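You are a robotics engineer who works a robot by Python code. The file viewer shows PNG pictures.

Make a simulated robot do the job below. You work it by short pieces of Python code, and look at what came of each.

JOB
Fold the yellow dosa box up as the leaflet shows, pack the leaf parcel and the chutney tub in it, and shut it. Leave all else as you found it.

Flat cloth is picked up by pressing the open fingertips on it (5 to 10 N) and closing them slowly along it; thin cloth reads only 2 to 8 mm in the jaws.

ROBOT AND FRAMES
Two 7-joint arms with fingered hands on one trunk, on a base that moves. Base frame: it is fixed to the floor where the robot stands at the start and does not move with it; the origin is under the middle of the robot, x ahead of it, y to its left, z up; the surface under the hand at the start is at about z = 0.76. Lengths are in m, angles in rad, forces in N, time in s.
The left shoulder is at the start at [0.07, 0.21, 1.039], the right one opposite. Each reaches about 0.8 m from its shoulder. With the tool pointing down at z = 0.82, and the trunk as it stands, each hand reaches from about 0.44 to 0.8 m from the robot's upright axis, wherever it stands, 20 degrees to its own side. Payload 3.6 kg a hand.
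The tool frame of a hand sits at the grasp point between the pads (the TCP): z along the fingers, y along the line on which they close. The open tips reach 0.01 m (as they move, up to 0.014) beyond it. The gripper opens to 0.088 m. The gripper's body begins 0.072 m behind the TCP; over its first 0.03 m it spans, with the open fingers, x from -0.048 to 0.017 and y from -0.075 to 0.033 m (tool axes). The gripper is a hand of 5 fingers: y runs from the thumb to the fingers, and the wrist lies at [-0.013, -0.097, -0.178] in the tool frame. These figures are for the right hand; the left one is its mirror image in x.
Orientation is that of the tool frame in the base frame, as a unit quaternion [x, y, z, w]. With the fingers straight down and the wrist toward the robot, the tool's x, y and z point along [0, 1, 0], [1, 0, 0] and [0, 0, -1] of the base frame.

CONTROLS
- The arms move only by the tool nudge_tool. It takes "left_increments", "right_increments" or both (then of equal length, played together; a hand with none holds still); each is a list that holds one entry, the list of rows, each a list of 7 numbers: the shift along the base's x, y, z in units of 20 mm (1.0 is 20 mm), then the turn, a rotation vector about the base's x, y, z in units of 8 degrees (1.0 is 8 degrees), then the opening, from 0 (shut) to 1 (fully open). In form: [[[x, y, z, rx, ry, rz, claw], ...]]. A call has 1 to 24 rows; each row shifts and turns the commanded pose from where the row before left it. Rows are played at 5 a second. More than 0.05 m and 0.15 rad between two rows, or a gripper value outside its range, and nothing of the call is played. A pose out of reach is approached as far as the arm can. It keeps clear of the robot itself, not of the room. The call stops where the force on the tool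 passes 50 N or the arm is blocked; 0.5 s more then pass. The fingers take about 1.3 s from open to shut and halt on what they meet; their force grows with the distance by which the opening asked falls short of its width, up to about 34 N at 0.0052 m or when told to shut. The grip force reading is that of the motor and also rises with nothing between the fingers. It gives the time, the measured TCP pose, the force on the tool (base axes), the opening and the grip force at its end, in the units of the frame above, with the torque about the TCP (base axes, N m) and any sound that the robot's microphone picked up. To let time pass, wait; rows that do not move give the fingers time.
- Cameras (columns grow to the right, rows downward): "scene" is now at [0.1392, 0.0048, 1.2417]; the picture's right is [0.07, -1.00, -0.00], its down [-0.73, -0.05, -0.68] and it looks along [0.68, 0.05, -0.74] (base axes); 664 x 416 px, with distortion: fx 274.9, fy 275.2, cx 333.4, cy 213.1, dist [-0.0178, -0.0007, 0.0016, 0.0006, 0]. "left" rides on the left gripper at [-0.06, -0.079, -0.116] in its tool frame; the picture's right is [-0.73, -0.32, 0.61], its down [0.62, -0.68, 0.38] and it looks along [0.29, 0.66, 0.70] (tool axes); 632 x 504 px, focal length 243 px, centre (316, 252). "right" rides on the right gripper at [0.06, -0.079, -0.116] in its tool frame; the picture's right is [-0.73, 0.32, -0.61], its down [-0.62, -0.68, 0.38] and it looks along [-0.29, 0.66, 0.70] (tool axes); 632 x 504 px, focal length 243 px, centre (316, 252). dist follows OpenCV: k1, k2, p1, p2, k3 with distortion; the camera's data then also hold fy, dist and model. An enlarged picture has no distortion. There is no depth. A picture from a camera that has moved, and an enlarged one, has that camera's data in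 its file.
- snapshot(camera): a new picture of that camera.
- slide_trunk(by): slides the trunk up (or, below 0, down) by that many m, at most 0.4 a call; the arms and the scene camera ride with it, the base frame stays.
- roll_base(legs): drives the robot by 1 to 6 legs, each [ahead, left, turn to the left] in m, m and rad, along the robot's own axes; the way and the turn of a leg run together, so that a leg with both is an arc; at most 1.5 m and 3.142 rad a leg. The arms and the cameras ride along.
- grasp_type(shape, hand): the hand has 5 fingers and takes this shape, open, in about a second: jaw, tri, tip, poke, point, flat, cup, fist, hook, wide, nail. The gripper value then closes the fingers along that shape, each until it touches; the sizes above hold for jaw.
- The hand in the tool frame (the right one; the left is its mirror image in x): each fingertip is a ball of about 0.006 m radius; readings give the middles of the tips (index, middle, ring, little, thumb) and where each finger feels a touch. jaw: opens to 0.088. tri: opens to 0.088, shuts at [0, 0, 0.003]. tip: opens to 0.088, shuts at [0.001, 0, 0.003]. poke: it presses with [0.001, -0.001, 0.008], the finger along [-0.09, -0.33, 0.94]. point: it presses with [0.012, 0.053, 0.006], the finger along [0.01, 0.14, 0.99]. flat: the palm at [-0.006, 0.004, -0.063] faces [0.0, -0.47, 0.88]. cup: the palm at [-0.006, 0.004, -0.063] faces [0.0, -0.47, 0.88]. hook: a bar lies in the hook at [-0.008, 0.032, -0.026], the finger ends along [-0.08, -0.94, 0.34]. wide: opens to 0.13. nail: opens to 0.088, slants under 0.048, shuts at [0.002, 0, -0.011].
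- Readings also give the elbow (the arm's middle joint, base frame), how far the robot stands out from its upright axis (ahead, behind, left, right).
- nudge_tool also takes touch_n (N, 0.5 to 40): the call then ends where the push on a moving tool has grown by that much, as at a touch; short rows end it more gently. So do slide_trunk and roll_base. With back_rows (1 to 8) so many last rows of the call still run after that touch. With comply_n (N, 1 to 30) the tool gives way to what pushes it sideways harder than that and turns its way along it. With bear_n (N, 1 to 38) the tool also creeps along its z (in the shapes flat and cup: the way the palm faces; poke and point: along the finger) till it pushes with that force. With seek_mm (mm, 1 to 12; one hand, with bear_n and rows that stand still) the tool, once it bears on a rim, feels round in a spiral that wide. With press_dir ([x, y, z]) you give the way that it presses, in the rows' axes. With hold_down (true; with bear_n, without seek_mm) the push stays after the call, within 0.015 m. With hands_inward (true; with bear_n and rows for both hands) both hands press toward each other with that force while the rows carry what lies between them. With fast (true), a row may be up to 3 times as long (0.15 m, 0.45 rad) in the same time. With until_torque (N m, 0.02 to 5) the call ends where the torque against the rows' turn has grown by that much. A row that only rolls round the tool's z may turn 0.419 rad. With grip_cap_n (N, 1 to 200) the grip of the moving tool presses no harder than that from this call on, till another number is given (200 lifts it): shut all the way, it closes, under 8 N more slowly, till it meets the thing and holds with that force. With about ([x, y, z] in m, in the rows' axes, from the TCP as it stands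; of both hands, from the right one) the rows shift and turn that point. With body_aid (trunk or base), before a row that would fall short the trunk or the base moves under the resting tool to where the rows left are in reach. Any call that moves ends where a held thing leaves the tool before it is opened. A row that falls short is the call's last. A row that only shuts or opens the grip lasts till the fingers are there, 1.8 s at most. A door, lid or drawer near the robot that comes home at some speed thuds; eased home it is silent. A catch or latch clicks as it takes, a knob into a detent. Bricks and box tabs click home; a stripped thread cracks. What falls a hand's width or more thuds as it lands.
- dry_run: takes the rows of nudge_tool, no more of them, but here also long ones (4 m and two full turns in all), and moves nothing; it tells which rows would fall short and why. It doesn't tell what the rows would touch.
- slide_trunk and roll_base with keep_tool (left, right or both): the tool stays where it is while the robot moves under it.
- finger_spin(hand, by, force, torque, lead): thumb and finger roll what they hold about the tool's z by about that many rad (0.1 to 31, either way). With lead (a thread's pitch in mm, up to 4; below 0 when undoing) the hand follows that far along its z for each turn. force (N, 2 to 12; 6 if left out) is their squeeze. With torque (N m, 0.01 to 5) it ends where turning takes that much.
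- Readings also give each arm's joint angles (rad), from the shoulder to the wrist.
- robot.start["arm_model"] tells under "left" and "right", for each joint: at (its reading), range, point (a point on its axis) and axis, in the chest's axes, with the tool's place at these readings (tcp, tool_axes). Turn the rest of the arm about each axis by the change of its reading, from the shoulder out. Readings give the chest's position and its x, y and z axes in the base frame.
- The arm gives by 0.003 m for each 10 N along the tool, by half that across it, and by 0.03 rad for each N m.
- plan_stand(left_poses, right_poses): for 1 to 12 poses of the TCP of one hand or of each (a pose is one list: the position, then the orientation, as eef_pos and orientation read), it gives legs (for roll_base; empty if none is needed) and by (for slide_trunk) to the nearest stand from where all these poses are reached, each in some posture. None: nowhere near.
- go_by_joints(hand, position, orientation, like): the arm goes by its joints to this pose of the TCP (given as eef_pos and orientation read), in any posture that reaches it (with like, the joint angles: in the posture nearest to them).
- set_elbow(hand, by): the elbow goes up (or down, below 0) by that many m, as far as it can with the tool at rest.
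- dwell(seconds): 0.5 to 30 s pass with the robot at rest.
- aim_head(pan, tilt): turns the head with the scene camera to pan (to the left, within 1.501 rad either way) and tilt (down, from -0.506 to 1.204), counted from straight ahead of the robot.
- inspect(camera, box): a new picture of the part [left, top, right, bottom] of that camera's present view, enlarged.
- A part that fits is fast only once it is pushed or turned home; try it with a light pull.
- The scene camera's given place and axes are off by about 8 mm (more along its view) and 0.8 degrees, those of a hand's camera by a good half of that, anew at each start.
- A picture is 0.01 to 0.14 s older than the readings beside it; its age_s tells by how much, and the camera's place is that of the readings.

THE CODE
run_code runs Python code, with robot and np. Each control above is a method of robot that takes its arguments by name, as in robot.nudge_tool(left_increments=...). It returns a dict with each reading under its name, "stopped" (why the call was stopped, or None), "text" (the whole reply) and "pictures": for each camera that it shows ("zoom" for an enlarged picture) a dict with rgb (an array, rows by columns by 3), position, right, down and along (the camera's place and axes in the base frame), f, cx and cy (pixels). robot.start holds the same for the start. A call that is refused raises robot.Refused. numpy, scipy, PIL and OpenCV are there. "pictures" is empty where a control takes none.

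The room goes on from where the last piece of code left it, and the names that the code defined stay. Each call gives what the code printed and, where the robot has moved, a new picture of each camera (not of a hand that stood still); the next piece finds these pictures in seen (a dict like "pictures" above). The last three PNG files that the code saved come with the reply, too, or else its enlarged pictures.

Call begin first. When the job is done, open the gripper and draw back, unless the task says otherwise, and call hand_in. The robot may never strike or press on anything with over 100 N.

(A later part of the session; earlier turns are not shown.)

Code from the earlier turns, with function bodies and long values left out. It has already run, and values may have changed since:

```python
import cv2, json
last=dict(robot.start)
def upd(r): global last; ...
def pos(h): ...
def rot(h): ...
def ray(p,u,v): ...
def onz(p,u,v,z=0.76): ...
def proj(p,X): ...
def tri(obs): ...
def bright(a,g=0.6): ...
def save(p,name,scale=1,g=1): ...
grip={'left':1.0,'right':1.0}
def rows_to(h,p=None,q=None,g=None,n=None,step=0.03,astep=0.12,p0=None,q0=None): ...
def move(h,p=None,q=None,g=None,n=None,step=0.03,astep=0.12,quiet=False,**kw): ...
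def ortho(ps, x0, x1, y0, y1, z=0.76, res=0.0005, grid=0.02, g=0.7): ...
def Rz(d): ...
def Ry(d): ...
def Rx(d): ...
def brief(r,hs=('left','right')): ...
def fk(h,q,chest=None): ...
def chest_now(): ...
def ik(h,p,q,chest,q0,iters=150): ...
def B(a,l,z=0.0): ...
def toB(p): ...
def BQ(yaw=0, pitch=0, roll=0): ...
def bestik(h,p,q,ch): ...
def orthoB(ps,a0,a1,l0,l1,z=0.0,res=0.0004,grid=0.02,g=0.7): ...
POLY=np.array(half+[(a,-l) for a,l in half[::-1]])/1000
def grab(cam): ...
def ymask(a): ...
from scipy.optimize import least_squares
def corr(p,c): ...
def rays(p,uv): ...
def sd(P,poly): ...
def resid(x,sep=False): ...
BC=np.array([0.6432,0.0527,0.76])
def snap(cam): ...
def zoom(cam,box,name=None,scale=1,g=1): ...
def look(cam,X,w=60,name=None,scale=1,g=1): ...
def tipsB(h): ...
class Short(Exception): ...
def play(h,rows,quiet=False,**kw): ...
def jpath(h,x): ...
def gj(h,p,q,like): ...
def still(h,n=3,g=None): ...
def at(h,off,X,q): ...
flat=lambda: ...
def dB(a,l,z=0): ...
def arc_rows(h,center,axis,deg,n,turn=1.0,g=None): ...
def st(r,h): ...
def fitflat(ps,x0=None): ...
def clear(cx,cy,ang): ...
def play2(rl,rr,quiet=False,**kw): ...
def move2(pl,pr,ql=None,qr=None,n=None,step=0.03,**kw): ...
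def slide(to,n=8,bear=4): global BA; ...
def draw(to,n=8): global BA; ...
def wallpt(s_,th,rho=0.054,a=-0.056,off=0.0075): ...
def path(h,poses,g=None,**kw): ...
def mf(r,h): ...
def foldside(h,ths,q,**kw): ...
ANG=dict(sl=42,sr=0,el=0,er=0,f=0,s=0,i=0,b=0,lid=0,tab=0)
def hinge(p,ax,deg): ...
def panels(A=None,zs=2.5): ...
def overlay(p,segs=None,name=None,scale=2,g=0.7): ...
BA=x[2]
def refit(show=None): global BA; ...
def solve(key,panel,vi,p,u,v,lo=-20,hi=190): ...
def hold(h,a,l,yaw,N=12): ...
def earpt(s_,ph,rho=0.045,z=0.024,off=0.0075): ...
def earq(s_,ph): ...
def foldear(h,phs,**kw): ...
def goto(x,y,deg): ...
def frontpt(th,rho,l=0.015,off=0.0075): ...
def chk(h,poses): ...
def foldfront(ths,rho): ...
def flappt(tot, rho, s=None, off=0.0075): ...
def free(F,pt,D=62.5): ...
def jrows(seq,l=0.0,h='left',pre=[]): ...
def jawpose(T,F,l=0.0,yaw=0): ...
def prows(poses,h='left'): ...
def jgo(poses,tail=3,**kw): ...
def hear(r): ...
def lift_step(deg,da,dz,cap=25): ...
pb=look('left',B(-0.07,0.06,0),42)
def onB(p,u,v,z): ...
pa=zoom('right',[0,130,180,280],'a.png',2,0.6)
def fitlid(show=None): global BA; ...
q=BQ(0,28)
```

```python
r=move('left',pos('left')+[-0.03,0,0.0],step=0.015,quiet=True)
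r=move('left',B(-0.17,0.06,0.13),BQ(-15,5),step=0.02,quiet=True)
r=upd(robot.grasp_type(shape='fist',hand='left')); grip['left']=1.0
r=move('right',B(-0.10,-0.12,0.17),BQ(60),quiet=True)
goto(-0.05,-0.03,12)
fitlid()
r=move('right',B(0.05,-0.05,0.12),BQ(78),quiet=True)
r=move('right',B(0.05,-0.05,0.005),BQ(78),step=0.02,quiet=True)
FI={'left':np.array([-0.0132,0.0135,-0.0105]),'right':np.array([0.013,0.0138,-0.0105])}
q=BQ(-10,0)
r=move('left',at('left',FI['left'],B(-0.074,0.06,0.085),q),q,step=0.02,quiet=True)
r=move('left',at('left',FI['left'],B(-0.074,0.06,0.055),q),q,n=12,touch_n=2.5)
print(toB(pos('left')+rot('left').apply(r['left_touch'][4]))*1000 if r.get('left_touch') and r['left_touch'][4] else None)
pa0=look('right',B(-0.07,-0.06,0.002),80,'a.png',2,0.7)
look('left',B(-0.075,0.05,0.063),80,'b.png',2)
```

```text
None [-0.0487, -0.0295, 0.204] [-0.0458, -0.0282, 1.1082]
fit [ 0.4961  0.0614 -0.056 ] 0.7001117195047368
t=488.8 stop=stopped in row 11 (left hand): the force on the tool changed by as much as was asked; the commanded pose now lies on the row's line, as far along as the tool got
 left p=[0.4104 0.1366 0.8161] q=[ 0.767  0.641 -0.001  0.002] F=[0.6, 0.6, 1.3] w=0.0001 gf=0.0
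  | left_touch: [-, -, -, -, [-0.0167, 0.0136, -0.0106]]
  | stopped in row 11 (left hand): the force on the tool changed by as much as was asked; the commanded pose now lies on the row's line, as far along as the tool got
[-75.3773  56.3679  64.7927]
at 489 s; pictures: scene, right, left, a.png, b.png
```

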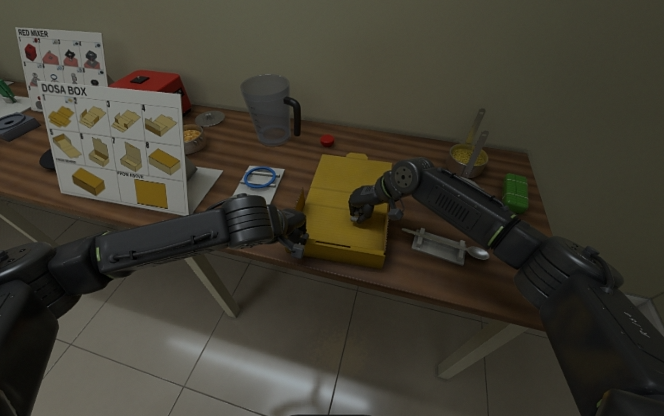

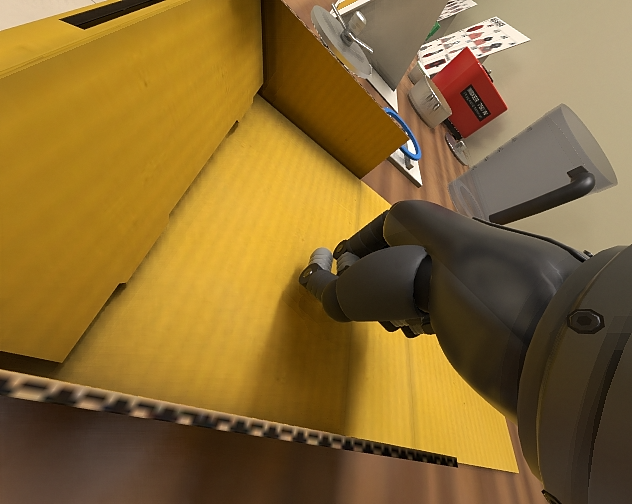

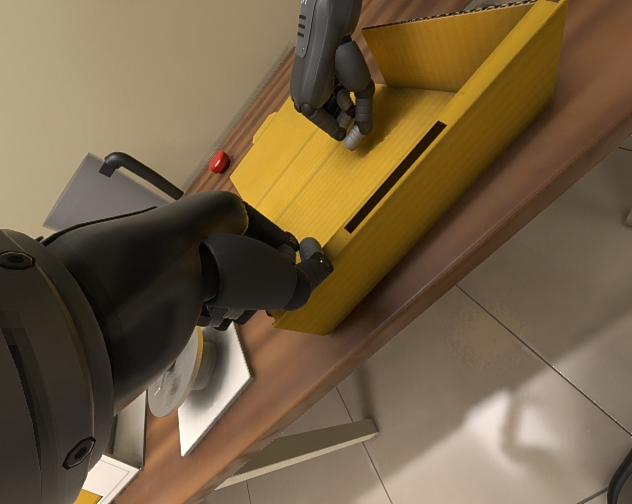

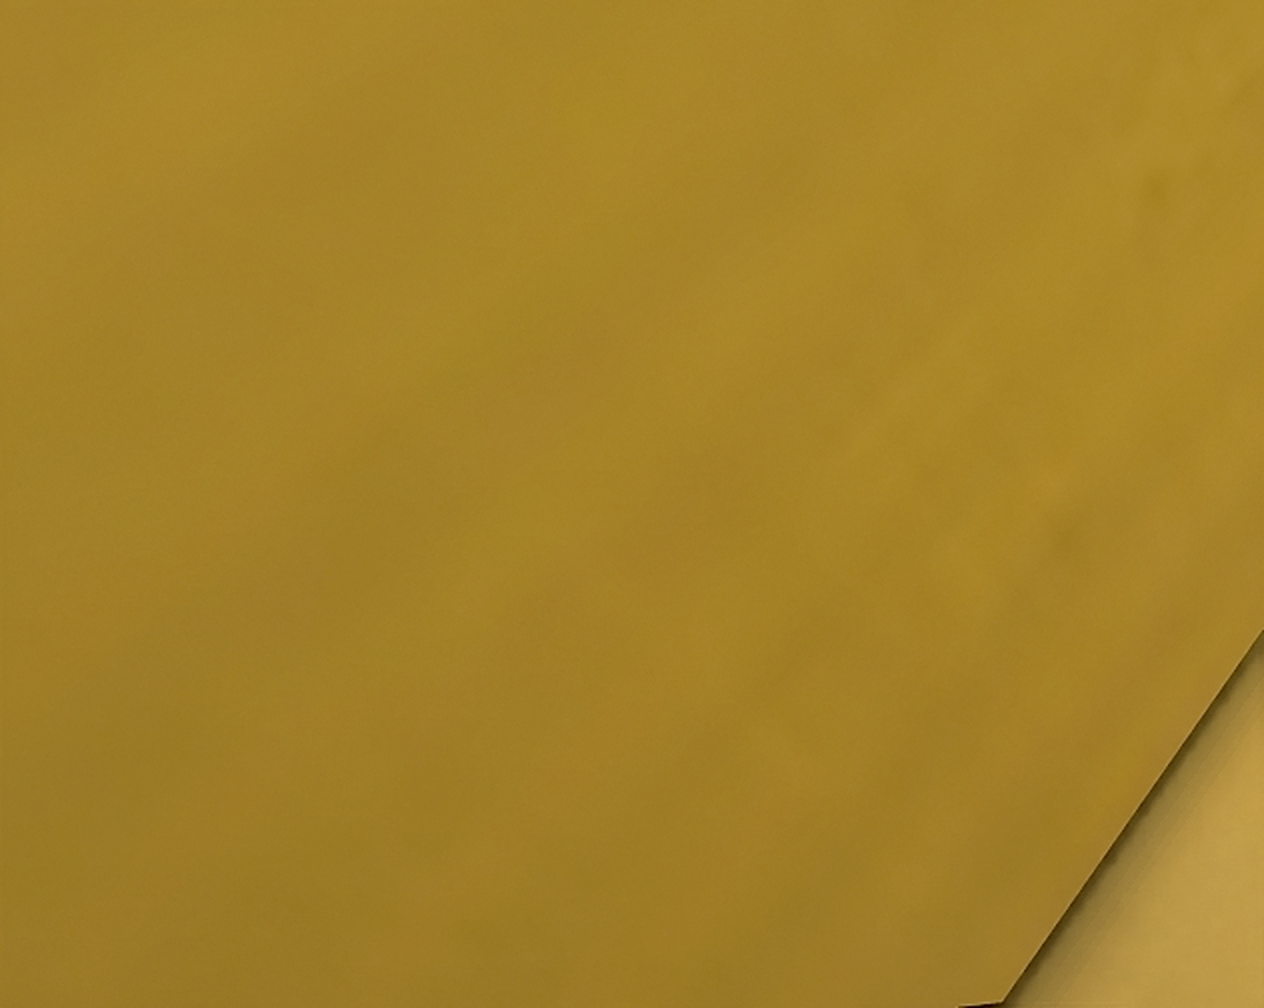

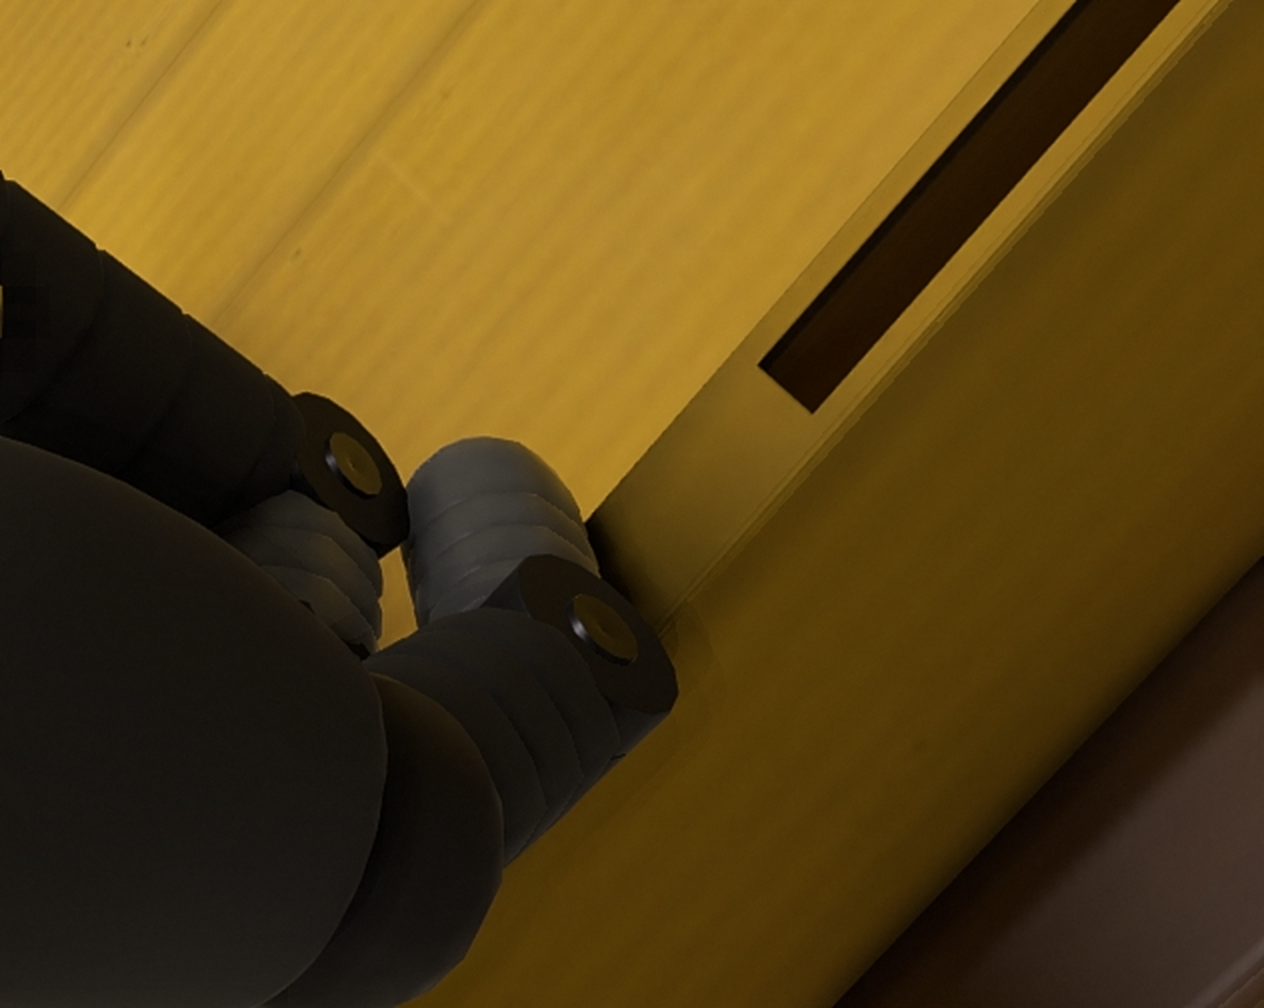

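```python
import inspect as _i
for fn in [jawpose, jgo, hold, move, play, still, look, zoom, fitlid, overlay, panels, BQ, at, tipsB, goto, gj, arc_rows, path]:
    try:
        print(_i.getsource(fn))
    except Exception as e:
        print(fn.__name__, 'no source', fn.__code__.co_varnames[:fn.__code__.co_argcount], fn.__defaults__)
p=snap('scene'); save(p,'s.png') if False else None
print(type(p), p.keys() if isinstance(p,dict) else None)
```

```text
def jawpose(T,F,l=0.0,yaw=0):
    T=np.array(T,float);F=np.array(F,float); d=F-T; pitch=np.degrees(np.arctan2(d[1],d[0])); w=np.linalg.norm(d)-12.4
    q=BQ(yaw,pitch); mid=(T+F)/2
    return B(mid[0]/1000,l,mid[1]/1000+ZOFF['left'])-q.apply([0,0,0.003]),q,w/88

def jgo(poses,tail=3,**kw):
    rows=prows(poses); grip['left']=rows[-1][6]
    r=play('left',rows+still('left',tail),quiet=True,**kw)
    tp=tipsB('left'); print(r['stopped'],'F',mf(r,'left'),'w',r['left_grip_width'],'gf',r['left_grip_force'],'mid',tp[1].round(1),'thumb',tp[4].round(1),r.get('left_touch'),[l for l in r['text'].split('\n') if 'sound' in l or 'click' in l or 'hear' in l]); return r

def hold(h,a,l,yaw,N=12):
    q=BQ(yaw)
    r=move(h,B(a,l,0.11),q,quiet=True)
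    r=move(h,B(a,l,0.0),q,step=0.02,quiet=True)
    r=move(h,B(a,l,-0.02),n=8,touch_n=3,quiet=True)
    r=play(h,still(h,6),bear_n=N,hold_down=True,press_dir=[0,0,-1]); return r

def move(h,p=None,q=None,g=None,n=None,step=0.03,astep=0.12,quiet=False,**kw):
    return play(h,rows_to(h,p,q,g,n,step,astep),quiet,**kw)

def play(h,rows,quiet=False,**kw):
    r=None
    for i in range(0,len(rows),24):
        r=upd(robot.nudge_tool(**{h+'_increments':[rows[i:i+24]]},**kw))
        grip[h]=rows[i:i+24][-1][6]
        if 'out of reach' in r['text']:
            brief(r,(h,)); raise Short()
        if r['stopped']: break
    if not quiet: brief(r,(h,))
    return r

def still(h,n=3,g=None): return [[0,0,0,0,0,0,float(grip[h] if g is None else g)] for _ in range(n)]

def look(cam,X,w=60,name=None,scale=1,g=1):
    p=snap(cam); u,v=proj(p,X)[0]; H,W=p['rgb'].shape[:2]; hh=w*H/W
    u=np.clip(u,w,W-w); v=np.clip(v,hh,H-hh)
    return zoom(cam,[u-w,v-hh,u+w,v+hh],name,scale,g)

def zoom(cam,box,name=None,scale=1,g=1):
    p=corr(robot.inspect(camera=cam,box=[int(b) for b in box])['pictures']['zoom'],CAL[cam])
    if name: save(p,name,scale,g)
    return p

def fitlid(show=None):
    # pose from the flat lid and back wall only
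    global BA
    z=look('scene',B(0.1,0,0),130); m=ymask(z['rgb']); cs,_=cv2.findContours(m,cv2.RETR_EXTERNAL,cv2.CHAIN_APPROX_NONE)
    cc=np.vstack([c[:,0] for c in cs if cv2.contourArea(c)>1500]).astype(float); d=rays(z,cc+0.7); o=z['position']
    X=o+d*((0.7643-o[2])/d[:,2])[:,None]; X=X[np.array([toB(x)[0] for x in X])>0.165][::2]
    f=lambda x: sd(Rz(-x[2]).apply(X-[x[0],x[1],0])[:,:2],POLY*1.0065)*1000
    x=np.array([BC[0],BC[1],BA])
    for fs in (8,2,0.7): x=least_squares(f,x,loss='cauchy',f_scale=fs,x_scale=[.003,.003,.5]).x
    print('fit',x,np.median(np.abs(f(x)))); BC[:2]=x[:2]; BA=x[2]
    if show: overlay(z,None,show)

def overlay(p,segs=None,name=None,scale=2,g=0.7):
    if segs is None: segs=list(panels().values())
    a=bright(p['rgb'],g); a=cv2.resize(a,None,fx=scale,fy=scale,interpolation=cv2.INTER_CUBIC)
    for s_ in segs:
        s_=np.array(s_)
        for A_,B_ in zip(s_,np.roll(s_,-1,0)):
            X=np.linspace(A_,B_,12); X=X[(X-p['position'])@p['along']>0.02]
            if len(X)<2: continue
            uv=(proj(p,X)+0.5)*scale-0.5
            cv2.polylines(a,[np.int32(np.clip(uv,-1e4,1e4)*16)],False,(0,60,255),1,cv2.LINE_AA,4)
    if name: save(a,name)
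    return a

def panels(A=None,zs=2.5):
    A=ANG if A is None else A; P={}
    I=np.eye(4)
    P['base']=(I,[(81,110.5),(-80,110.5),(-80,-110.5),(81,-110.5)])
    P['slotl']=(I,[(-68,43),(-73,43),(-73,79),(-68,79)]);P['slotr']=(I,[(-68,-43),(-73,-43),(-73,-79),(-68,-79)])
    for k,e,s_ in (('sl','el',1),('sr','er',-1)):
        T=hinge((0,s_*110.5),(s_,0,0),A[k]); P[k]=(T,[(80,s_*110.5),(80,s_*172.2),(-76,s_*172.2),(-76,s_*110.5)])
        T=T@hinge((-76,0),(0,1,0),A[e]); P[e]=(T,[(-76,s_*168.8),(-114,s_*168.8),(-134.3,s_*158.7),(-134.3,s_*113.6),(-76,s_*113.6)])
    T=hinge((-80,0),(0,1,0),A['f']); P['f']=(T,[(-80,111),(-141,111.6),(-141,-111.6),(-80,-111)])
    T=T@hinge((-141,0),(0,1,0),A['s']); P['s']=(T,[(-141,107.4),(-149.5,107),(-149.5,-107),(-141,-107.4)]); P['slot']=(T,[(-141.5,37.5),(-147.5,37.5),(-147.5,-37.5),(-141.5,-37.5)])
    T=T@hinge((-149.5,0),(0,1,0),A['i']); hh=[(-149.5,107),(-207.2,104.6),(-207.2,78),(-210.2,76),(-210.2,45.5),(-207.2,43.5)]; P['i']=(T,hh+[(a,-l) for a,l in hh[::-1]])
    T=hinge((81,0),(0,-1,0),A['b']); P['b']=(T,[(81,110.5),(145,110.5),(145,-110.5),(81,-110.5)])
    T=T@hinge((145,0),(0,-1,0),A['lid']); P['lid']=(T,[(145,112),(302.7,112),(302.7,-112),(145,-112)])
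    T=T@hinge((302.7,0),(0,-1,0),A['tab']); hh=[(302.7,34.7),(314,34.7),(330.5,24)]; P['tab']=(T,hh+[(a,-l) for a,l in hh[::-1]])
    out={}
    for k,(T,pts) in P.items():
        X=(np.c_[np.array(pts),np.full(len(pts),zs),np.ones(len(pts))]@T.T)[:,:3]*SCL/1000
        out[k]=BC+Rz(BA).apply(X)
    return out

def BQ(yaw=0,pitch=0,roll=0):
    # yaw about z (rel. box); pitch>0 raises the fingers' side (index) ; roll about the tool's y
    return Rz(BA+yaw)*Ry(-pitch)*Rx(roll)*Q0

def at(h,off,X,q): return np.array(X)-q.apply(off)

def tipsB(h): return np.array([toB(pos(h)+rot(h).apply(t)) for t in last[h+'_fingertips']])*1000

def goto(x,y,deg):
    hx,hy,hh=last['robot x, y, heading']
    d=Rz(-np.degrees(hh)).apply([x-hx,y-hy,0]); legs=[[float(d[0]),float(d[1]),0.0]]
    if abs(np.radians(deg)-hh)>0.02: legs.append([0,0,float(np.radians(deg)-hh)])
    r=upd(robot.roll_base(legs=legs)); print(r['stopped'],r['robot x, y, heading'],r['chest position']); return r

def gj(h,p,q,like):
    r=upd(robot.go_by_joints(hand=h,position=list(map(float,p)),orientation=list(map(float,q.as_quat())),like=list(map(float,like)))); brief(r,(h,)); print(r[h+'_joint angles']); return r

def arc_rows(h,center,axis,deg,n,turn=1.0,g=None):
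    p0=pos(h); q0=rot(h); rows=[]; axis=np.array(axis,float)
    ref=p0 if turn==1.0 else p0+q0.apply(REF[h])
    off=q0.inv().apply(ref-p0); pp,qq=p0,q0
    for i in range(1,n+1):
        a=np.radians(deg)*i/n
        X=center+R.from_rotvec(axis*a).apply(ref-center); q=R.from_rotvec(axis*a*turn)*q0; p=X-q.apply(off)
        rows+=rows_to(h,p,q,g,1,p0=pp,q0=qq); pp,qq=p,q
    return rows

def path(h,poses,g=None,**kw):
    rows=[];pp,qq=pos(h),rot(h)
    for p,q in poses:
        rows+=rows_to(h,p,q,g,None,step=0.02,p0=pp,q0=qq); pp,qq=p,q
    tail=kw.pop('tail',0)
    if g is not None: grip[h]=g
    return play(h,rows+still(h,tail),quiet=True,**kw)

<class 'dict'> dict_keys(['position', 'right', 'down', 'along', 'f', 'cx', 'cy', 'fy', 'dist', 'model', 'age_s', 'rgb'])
at 489 s; pictures: none, as the robot has not moved
```

```python
p=snap('scene'); save(p,'s.png',2)
z=look('right',B(-0.07,0,0.03),200,'r.png')
z=look('scene',B(-0.03,0,0.03),110,'sz.png')
print(last.keys())
```

```text
dict_keys(['stopped', 'text', 'time_s', 'left_eef_pos', 'left_orientation', 'left_force', 'left_torque', 'left_grip_width', 'left_grip_force', 'left_shape', 'left_fingertips', 'left_joint angles', 'left_elbow', 'right_eef_pos', 'right_orientation', 'right_force', 'right_torque', 'right_grip_width', 'right_grip_force', 'right_shape', 'right_fingertips', 'right_joint angles', 'right_elbow', 'trunk travel left (down, up)', 'robot x, y, heading', 'stands out', 'chest position', 'chest axes', 'head pan, tilt', 'pictures', 'arm_model', "left joints allow a turn about the tool's z of", 'left hand out of reach, approached as far as the arm can', 'left_mean force', 'right_mean force', "right joints allow a turn about the tool's z of", 'right hand out of reach, approached as far as the arm can',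 'right_touch', 'stopped in row 9 (right hand)', 'right_still pressing with', 'stopped in row 10 (left hand)', 'left_touch', 'left_still pressing with', 'stopped in row 6 (left hand)', 'stopped in row 6 (right hand)', 'stopped in row 7 (right hand)', 'stopped in row 11 (left hand)'])
at 489 s; pictures: s.png, r.png, sz.png
```

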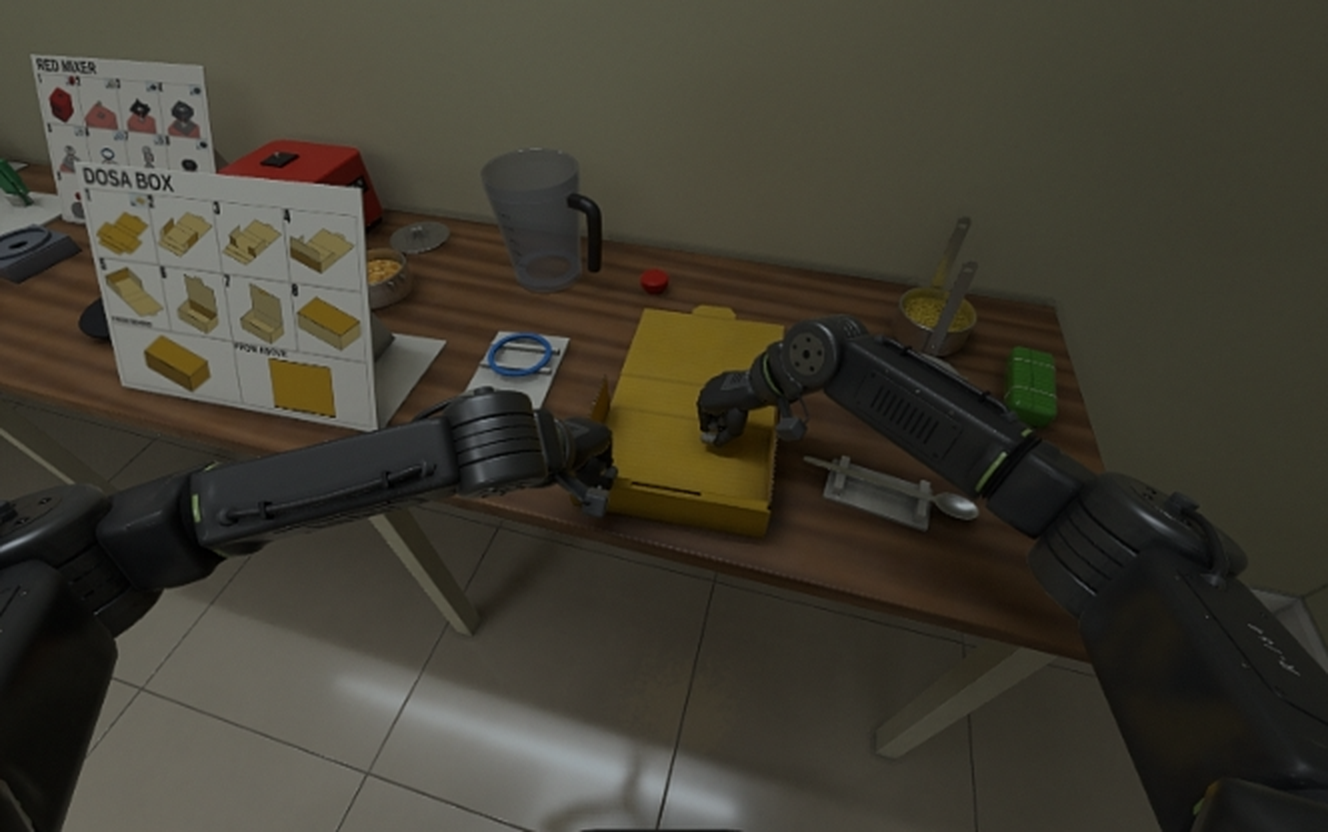

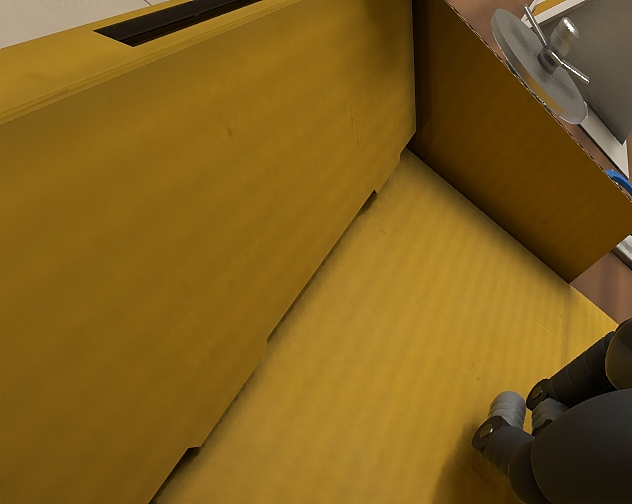

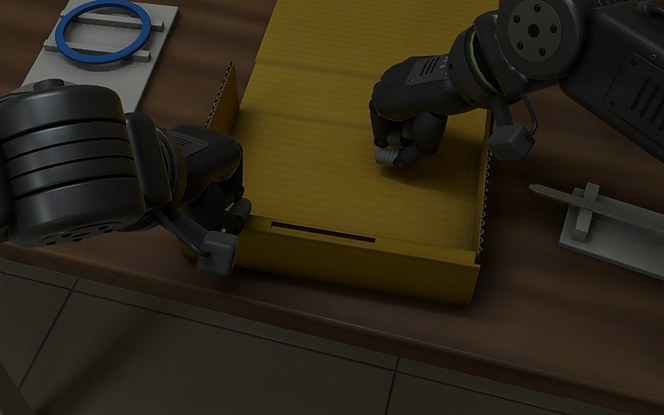

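```python
r=move('left',pos('left')+[0,0,0.045],quiet=True)
r=move('right',B(0.05,-0.05,-0.02),n=8,touch_n=3,quiet=True)
r=play('right',still('right',6),bear_n=14,hold_down=True,press_dir=[0,0,-1])
fitlid()
z=look('right',B(-0.07,0,0.02),220)
for a in (90,60): 
    ANG['i']=a
ANG['f']=87; ANG['s']=85; ANG['i']=70
overlay(z,None,'r.png',2)
print(toB(z['position']))
```

```text
t=493.6 stop=None
 right p=[0.5465 0.0113 0.7527] q=[ 0.106  0.994  0.007 -0.001] F=[-1.0, -5.4, 14.6] w=0.0806 gf=0.0
  | left_mean force: [0.11, 0.12, 0.03]
  | right_mean force: [-0.51, -4.44, 10.7]
  | right_still pressing with: 14
  | right_touch: [-, -, -, -, [0.0129, 0.0157, -0.011]]
fit [0.4966 0.0619 0.0118] 30.69823905563024
[-0.0293 -0.1162  0.1045]
at 494 s; pictures: scene, right, left, r.png
```

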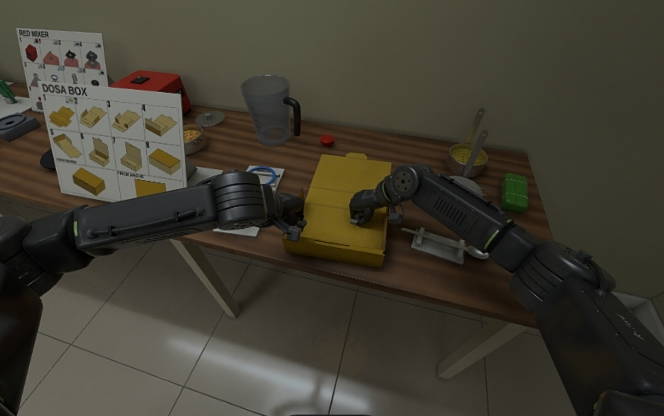

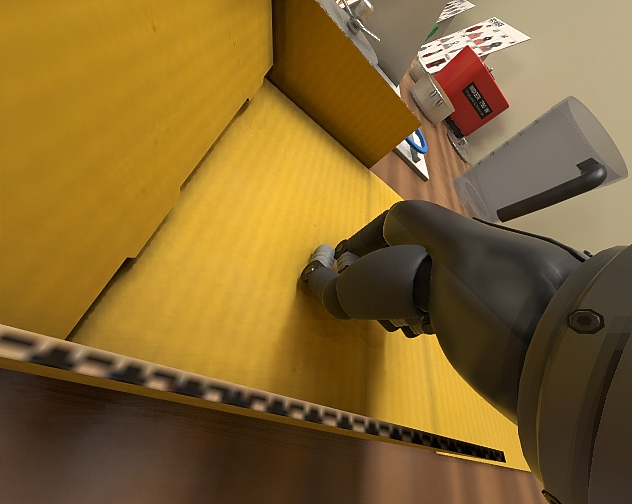

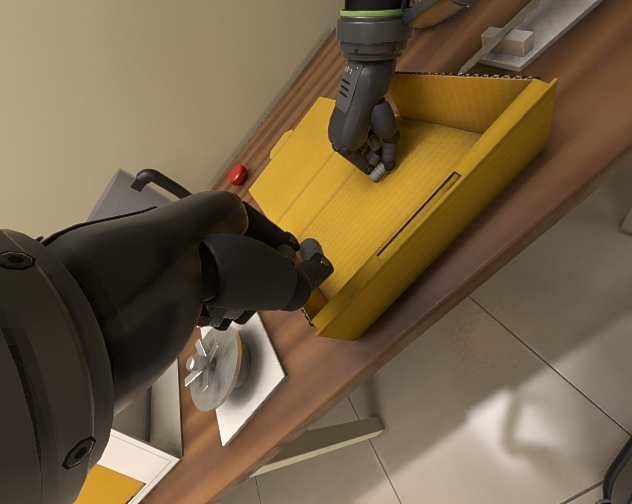

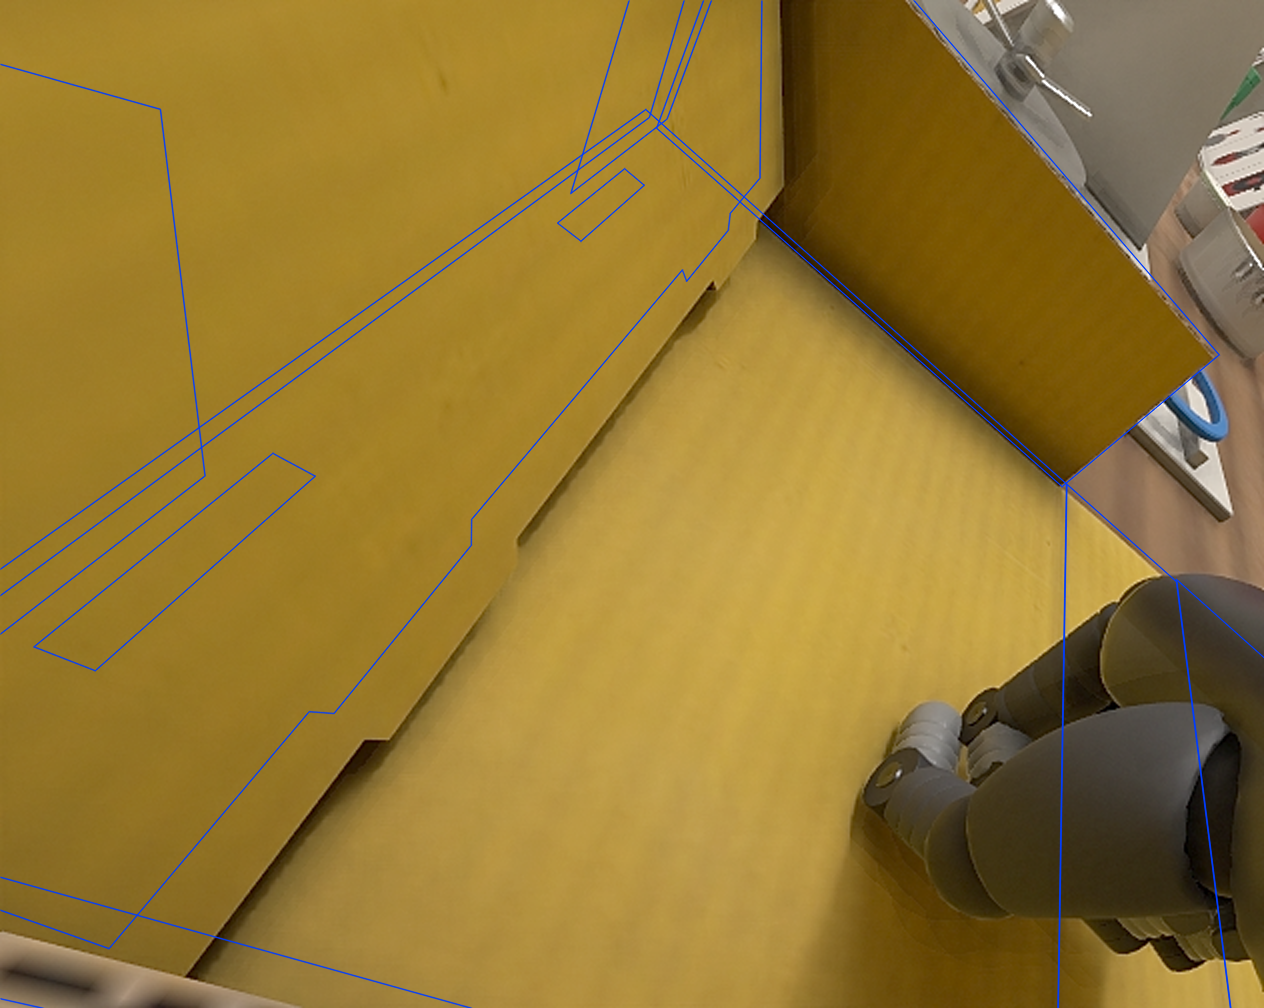

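```python
r=upd(robot.grasp_type(shape='jaw',hand='left')); grip['left']=1
p,q,g=jawpose((-95,30),(-30,19),0.0,0)
print(p,g)
rows=prows([(p+[0,0,0.075],q,g),(p,q,g)])
print(robot.dry_run(left_increments=[rows])['text'])
r=jgo([(p+[0,0,0.075],q,g)],tail=2)
r=jgo([(p,q,g)],tail=2,touch_n=3)
z=look('right',B(-0.06,0,0.015),220,'r.png',2)
```

```text
[0.4346 0.0619 0.788 ] 0.6082295329022505
every row is in reach
left fingertips at the last pose, as now bent (base frame): [[0.483, 0.056, 0.778], [0.482, 0.07, 0.777], [0.484, 0.084, 0.779], [0.482, 0.097, 0.795], [0.387, 0.061, 0.795]]
None F [-0.15  0.11 -0.21] w 0.0539 gf 0.2 mid [-29.8   9.3  93.1] thumb [-94.5   0.3 105.4] None []
None F [ 0.23 -0.07 -0.29] w 0.0536 gf 0.1 mid [-30.8   9.1  15.3] thumb [-95.5   0.1  27.6] None []
at 501 s; pictures: scene, left, r.png
```

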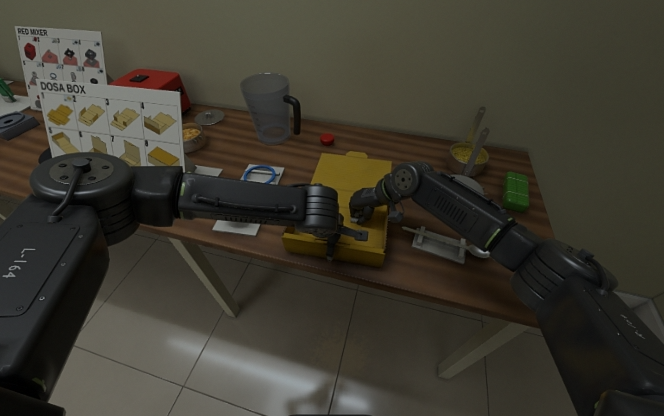

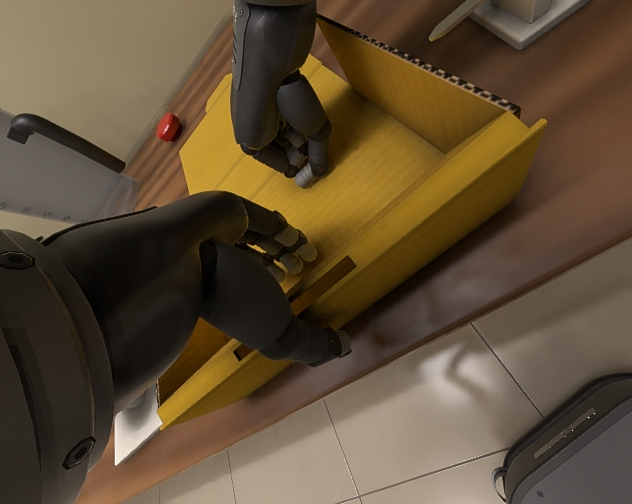

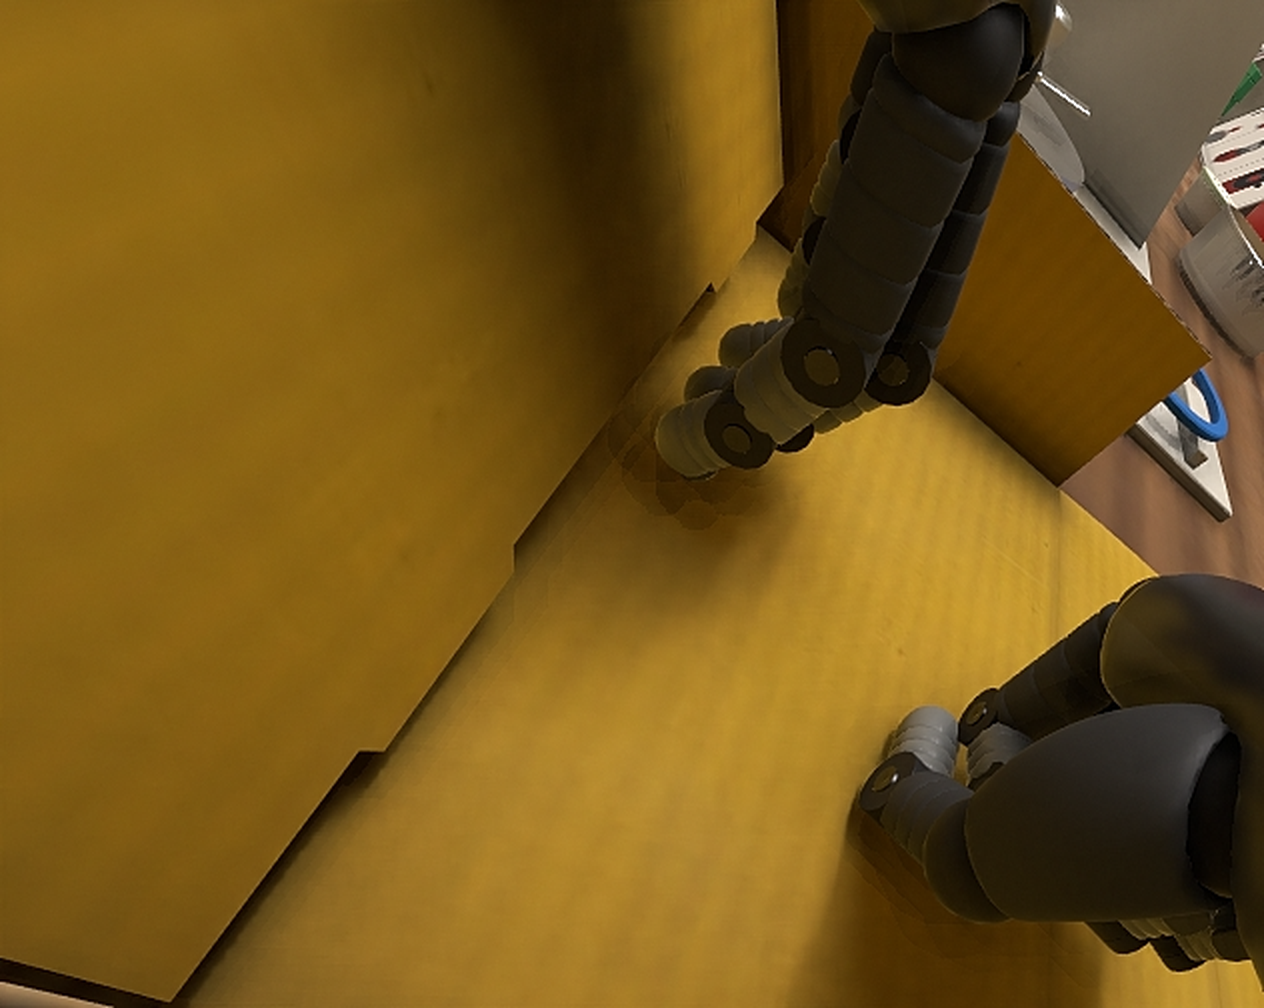

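```python
ims=[]
for Fa in (-38,-45,-51):
    r=jgo([jawpose((-90,29),(Fa,19.5),0.0,0)],tail=3)
    z=look('right',B(-0.06,-0.02,0.008),150); ims.append(z['rgb'])
save(np.hstack(ims),'r.png')
print(r['text'])
```

```text
None F [-4.34  0.87  0.59] w 0.0249 gf 4.1 mid [-46.2   7.9  21.6] thumb [-80.1  -1.2  27. ] [[-0.0055, 0.0108, 0.0056], None, None, None, [0.0004, -0.011, 0.0013]] []
None F [0.36 0.1  0.38] w 0.0314 gf 0.1 mid [-43.5   9.8  16.9] thumb [-88.3  -0.   26.3] None []
None F [-0.9   0.23  0.55] w 0.0222 gf 1.6 mid [-54.    9.4  17.9] thumb [-83.5   0.3  26.5] [None, None, None, None, [0.0006, -0.0081, 0.0]] []
time_s: 504.6
left_eef_pos: [0.4272, 0.0623, 0.7869]
left_orientation: [0.702, 0.702, -0.086, -0.083]
left_force: [0.1, 0.4, 0.7]
left_mean force: [-0.9, 0.23, 0.55]
left_torque: [0.03, 0.02, 0.01]
left_grip_width: 0.0222
left_grip_force: 1.6
left_shape: jaw
left_fingertips: [[-0.0047, 0.0168, 0.0023], [0.009, 0.0166, 0.0031], [0.0225, 0.0163, 0.0005], [0.0356, 0.0162, -0.0104], [-0.0001, -0.0141, 0.0018]]
left_touch: [-, -, -, -, [0.0006, -0.0081, 0.0]]
left_joint angles: [1.494, 0.346, -1.855, 1.745, 1.023, -1.162, 1.372]
left_elbow: [0.2498, 0.3265, 1.0703]
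right_eef_pos: [0.5479, 0.0131, 0.7523]
right_orientation: [0.108, 0.994, 0.006, -0.001]
right_force: [4.2, -1.3, 15.5]
right_mean force: [4.71, -1.66, 14.33]
right_still pressing with: 14
right_torque: [0.27, 0.19, -0.03]
right_grip_width: 0.0806
right_grip_force: 0.1
right_shape: fist
right_fingertips: [[0.0053, -0.0037, -0.0468], [-0.0082, -0.0053, -0.0468], [-0.0212, -0.0081, -0.0518], [-0.0313, -0.009, -0.0556], [0.0156, 0.0159, -0.0175]]
right_touch: [-, -, -, -, [0.0124, 0.0134, -0.0113]]
right_joint angles: [0.995, 0.485, -1.133, 1.227, 1.422, -0.967, -0.632]
right_elbow: [0.3296, -0.2914, 0.9588]
left joints allow a turn about the tool's z of: [1.92, -1.222]
trunk travel left (down, up): [-0.637, 0.303]
robot x, y, heading: [-0.0488, -0.0295, 0.204]
stands out: [0.648, 0.267, 0.351, 0.408]
chest position: [-0.0464, -0.0288, 1.1002]
chest axes: [[0.9789, 0.2043, -0.0018], [-0.2043, 0.9789, 0.0006], [0.0019, -0.0002, 1.0]]
head pan, tilt: [0.0, 0.85]
at 505 s; pictures: scene, left, r.png
```

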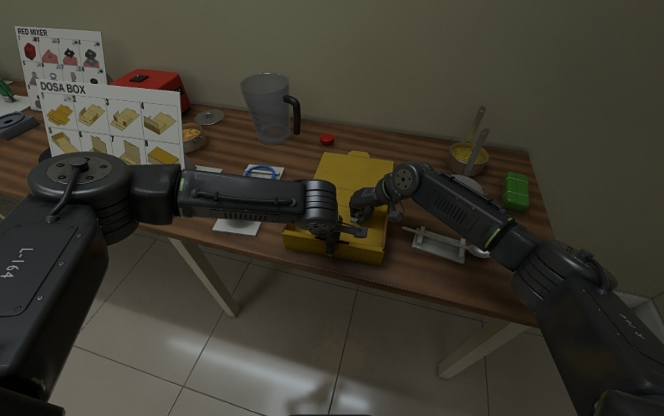

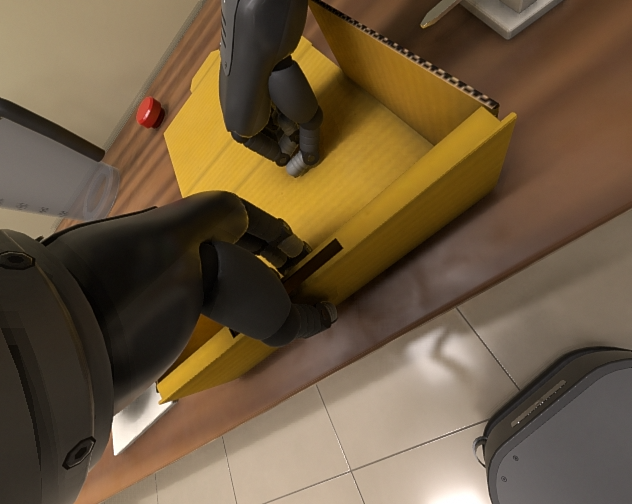

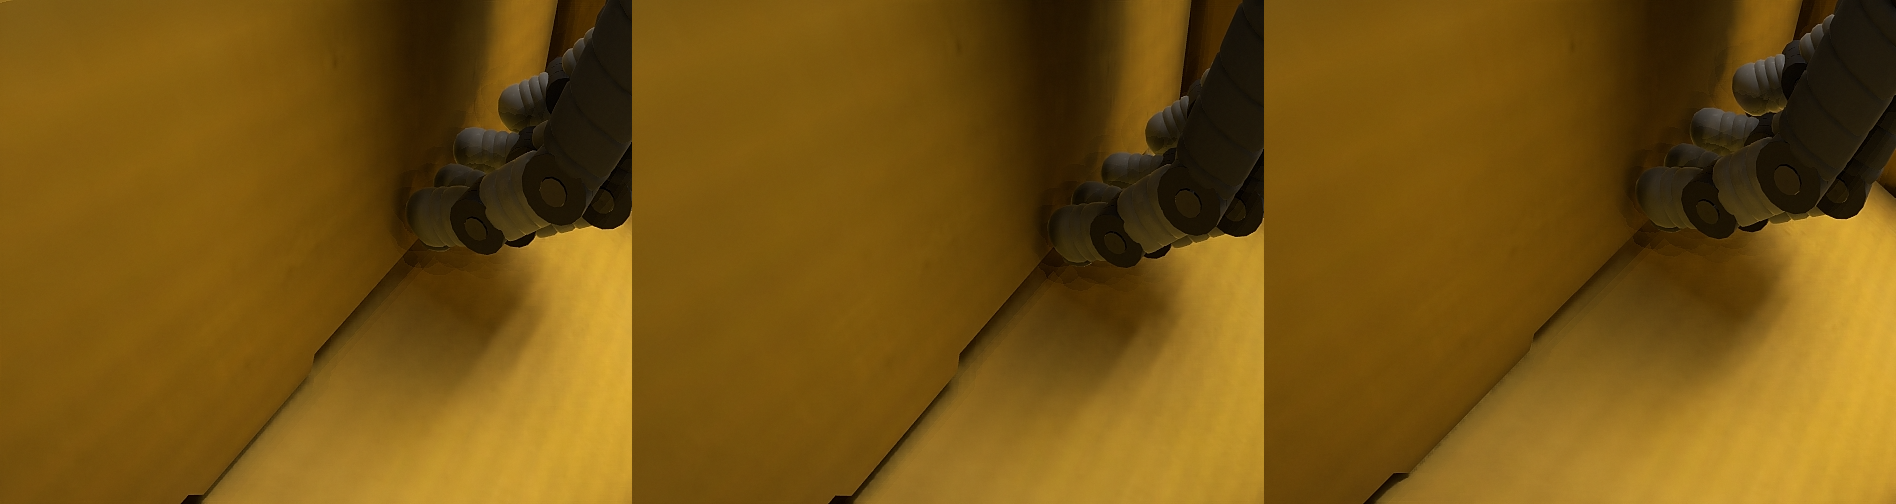

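```python
ims=[]
def stepL(da,dz=0,dl=0,n=2,tail=2):
    d=dB(da/1000,dl/1000,dz/1000)/0.02/n
    r=play('left',[[*map(float,d),0,0,0,float(grip['left'])] for _ in range(n)]+still('left',tail),quiet=True)
    tp=tipsB('left'); print(r['stopped'],'F',mf(r,'left'),'w',r['left_grip_width'],'gf',r['left_grip_force'],'mid',tp[1].round(1),'thumb',tp[4].round(1),[t is not None for t in (r.get('left_touch') or [])],[l for l in r['text'].split('\n') if 'sound' in l or 'click' in l or 'hear' in l]); return r
for i in range(3):
    r=stepL(-2.5)
    z=look('right',B(-0.065,-0.05,0.004),90); ims.append(z['rgb'])
save(np.hstack(ims),'r.png')
```

```text
stopped in row 4 (left hand): the held thing left the tool; the commanded pose is now the measured one F [ 1.95 -1.17  1.3 ] w 0.0283 gf 0.0 mid [-52.2   8.8  16.5] thumb [-93.7  -0.5  26.1] [True, False, False, False, False] []
None F [2.24 0.3  0.16] w 0.0275 gf 0.0 mid [-53.    9.9  16. ] thumb [-94.    0.6  26.6] [True, True, False, False, False] []
None F [ 3.46  0.47 -0.28] w 0.0269 gf 0.2 mid [-56.    9.4  15.4] thumb [-96.2  -0.4  25.8] [True, True, False, False, False] []
at 509 s; pictures: scene, left, r.png
```

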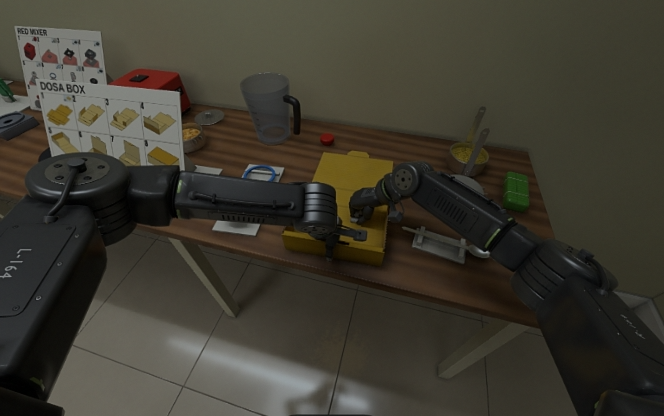

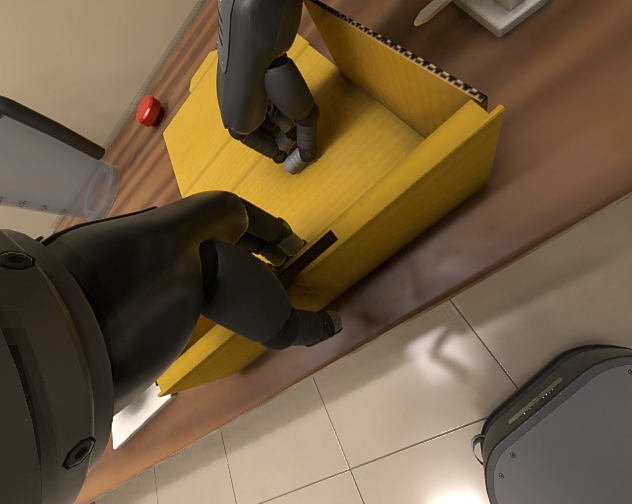

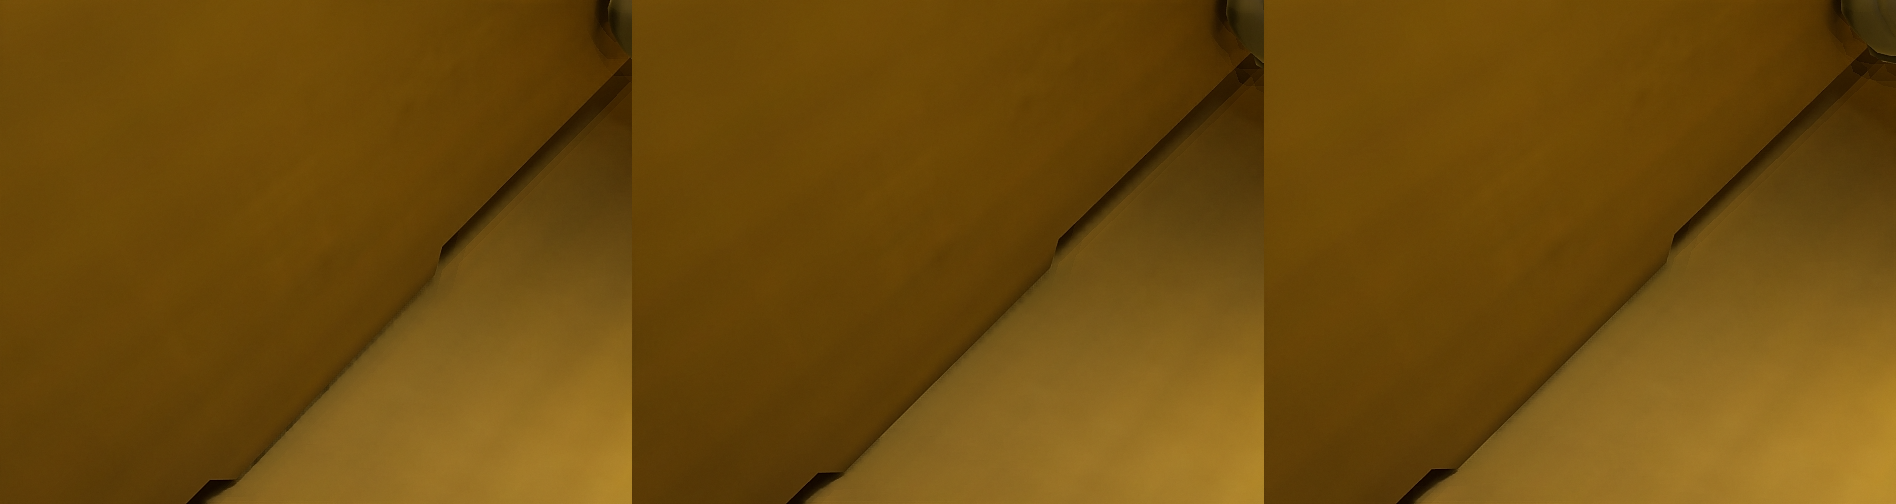

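```python
ims=[]
for i in range(3):
    r=stepL(-2.0)
    z=look('right',B(-0.068,-0.055,0.004),90); ims.append(z['rgb'])
    if 'click' in r['text']: break
save(np.hstack(ims),'r.png')
ANG['i']=90;ANG['f']=90;ANG['s']=90
overlay(z,None,'r2.png',2)
```

```text
None F [ 6.57 -1.35 -0.2 ] w 0.0272 gf 0.0 mid [-57.8   9.2  16.2] thumb [-98.1  -0.1  26.3] [True, True, False, False, False] []
None F [ 7.83 -1.36 -1.26] w 0.0275 gf 0.0 mid [-59.8   8.7  16.1] thumb [-99.5  -0.4  25.2] [True, True, False, False, False] []
None F [ 8.49 -1.09 -1.88] w 0.028 gf 0.1 mid [-61.2   6.9  19.3] thumb [-100.9   -2.2   28.4] [True, True, False, False, False] []
at 512 s; pictures: scene, left, r.png, r2.png
```

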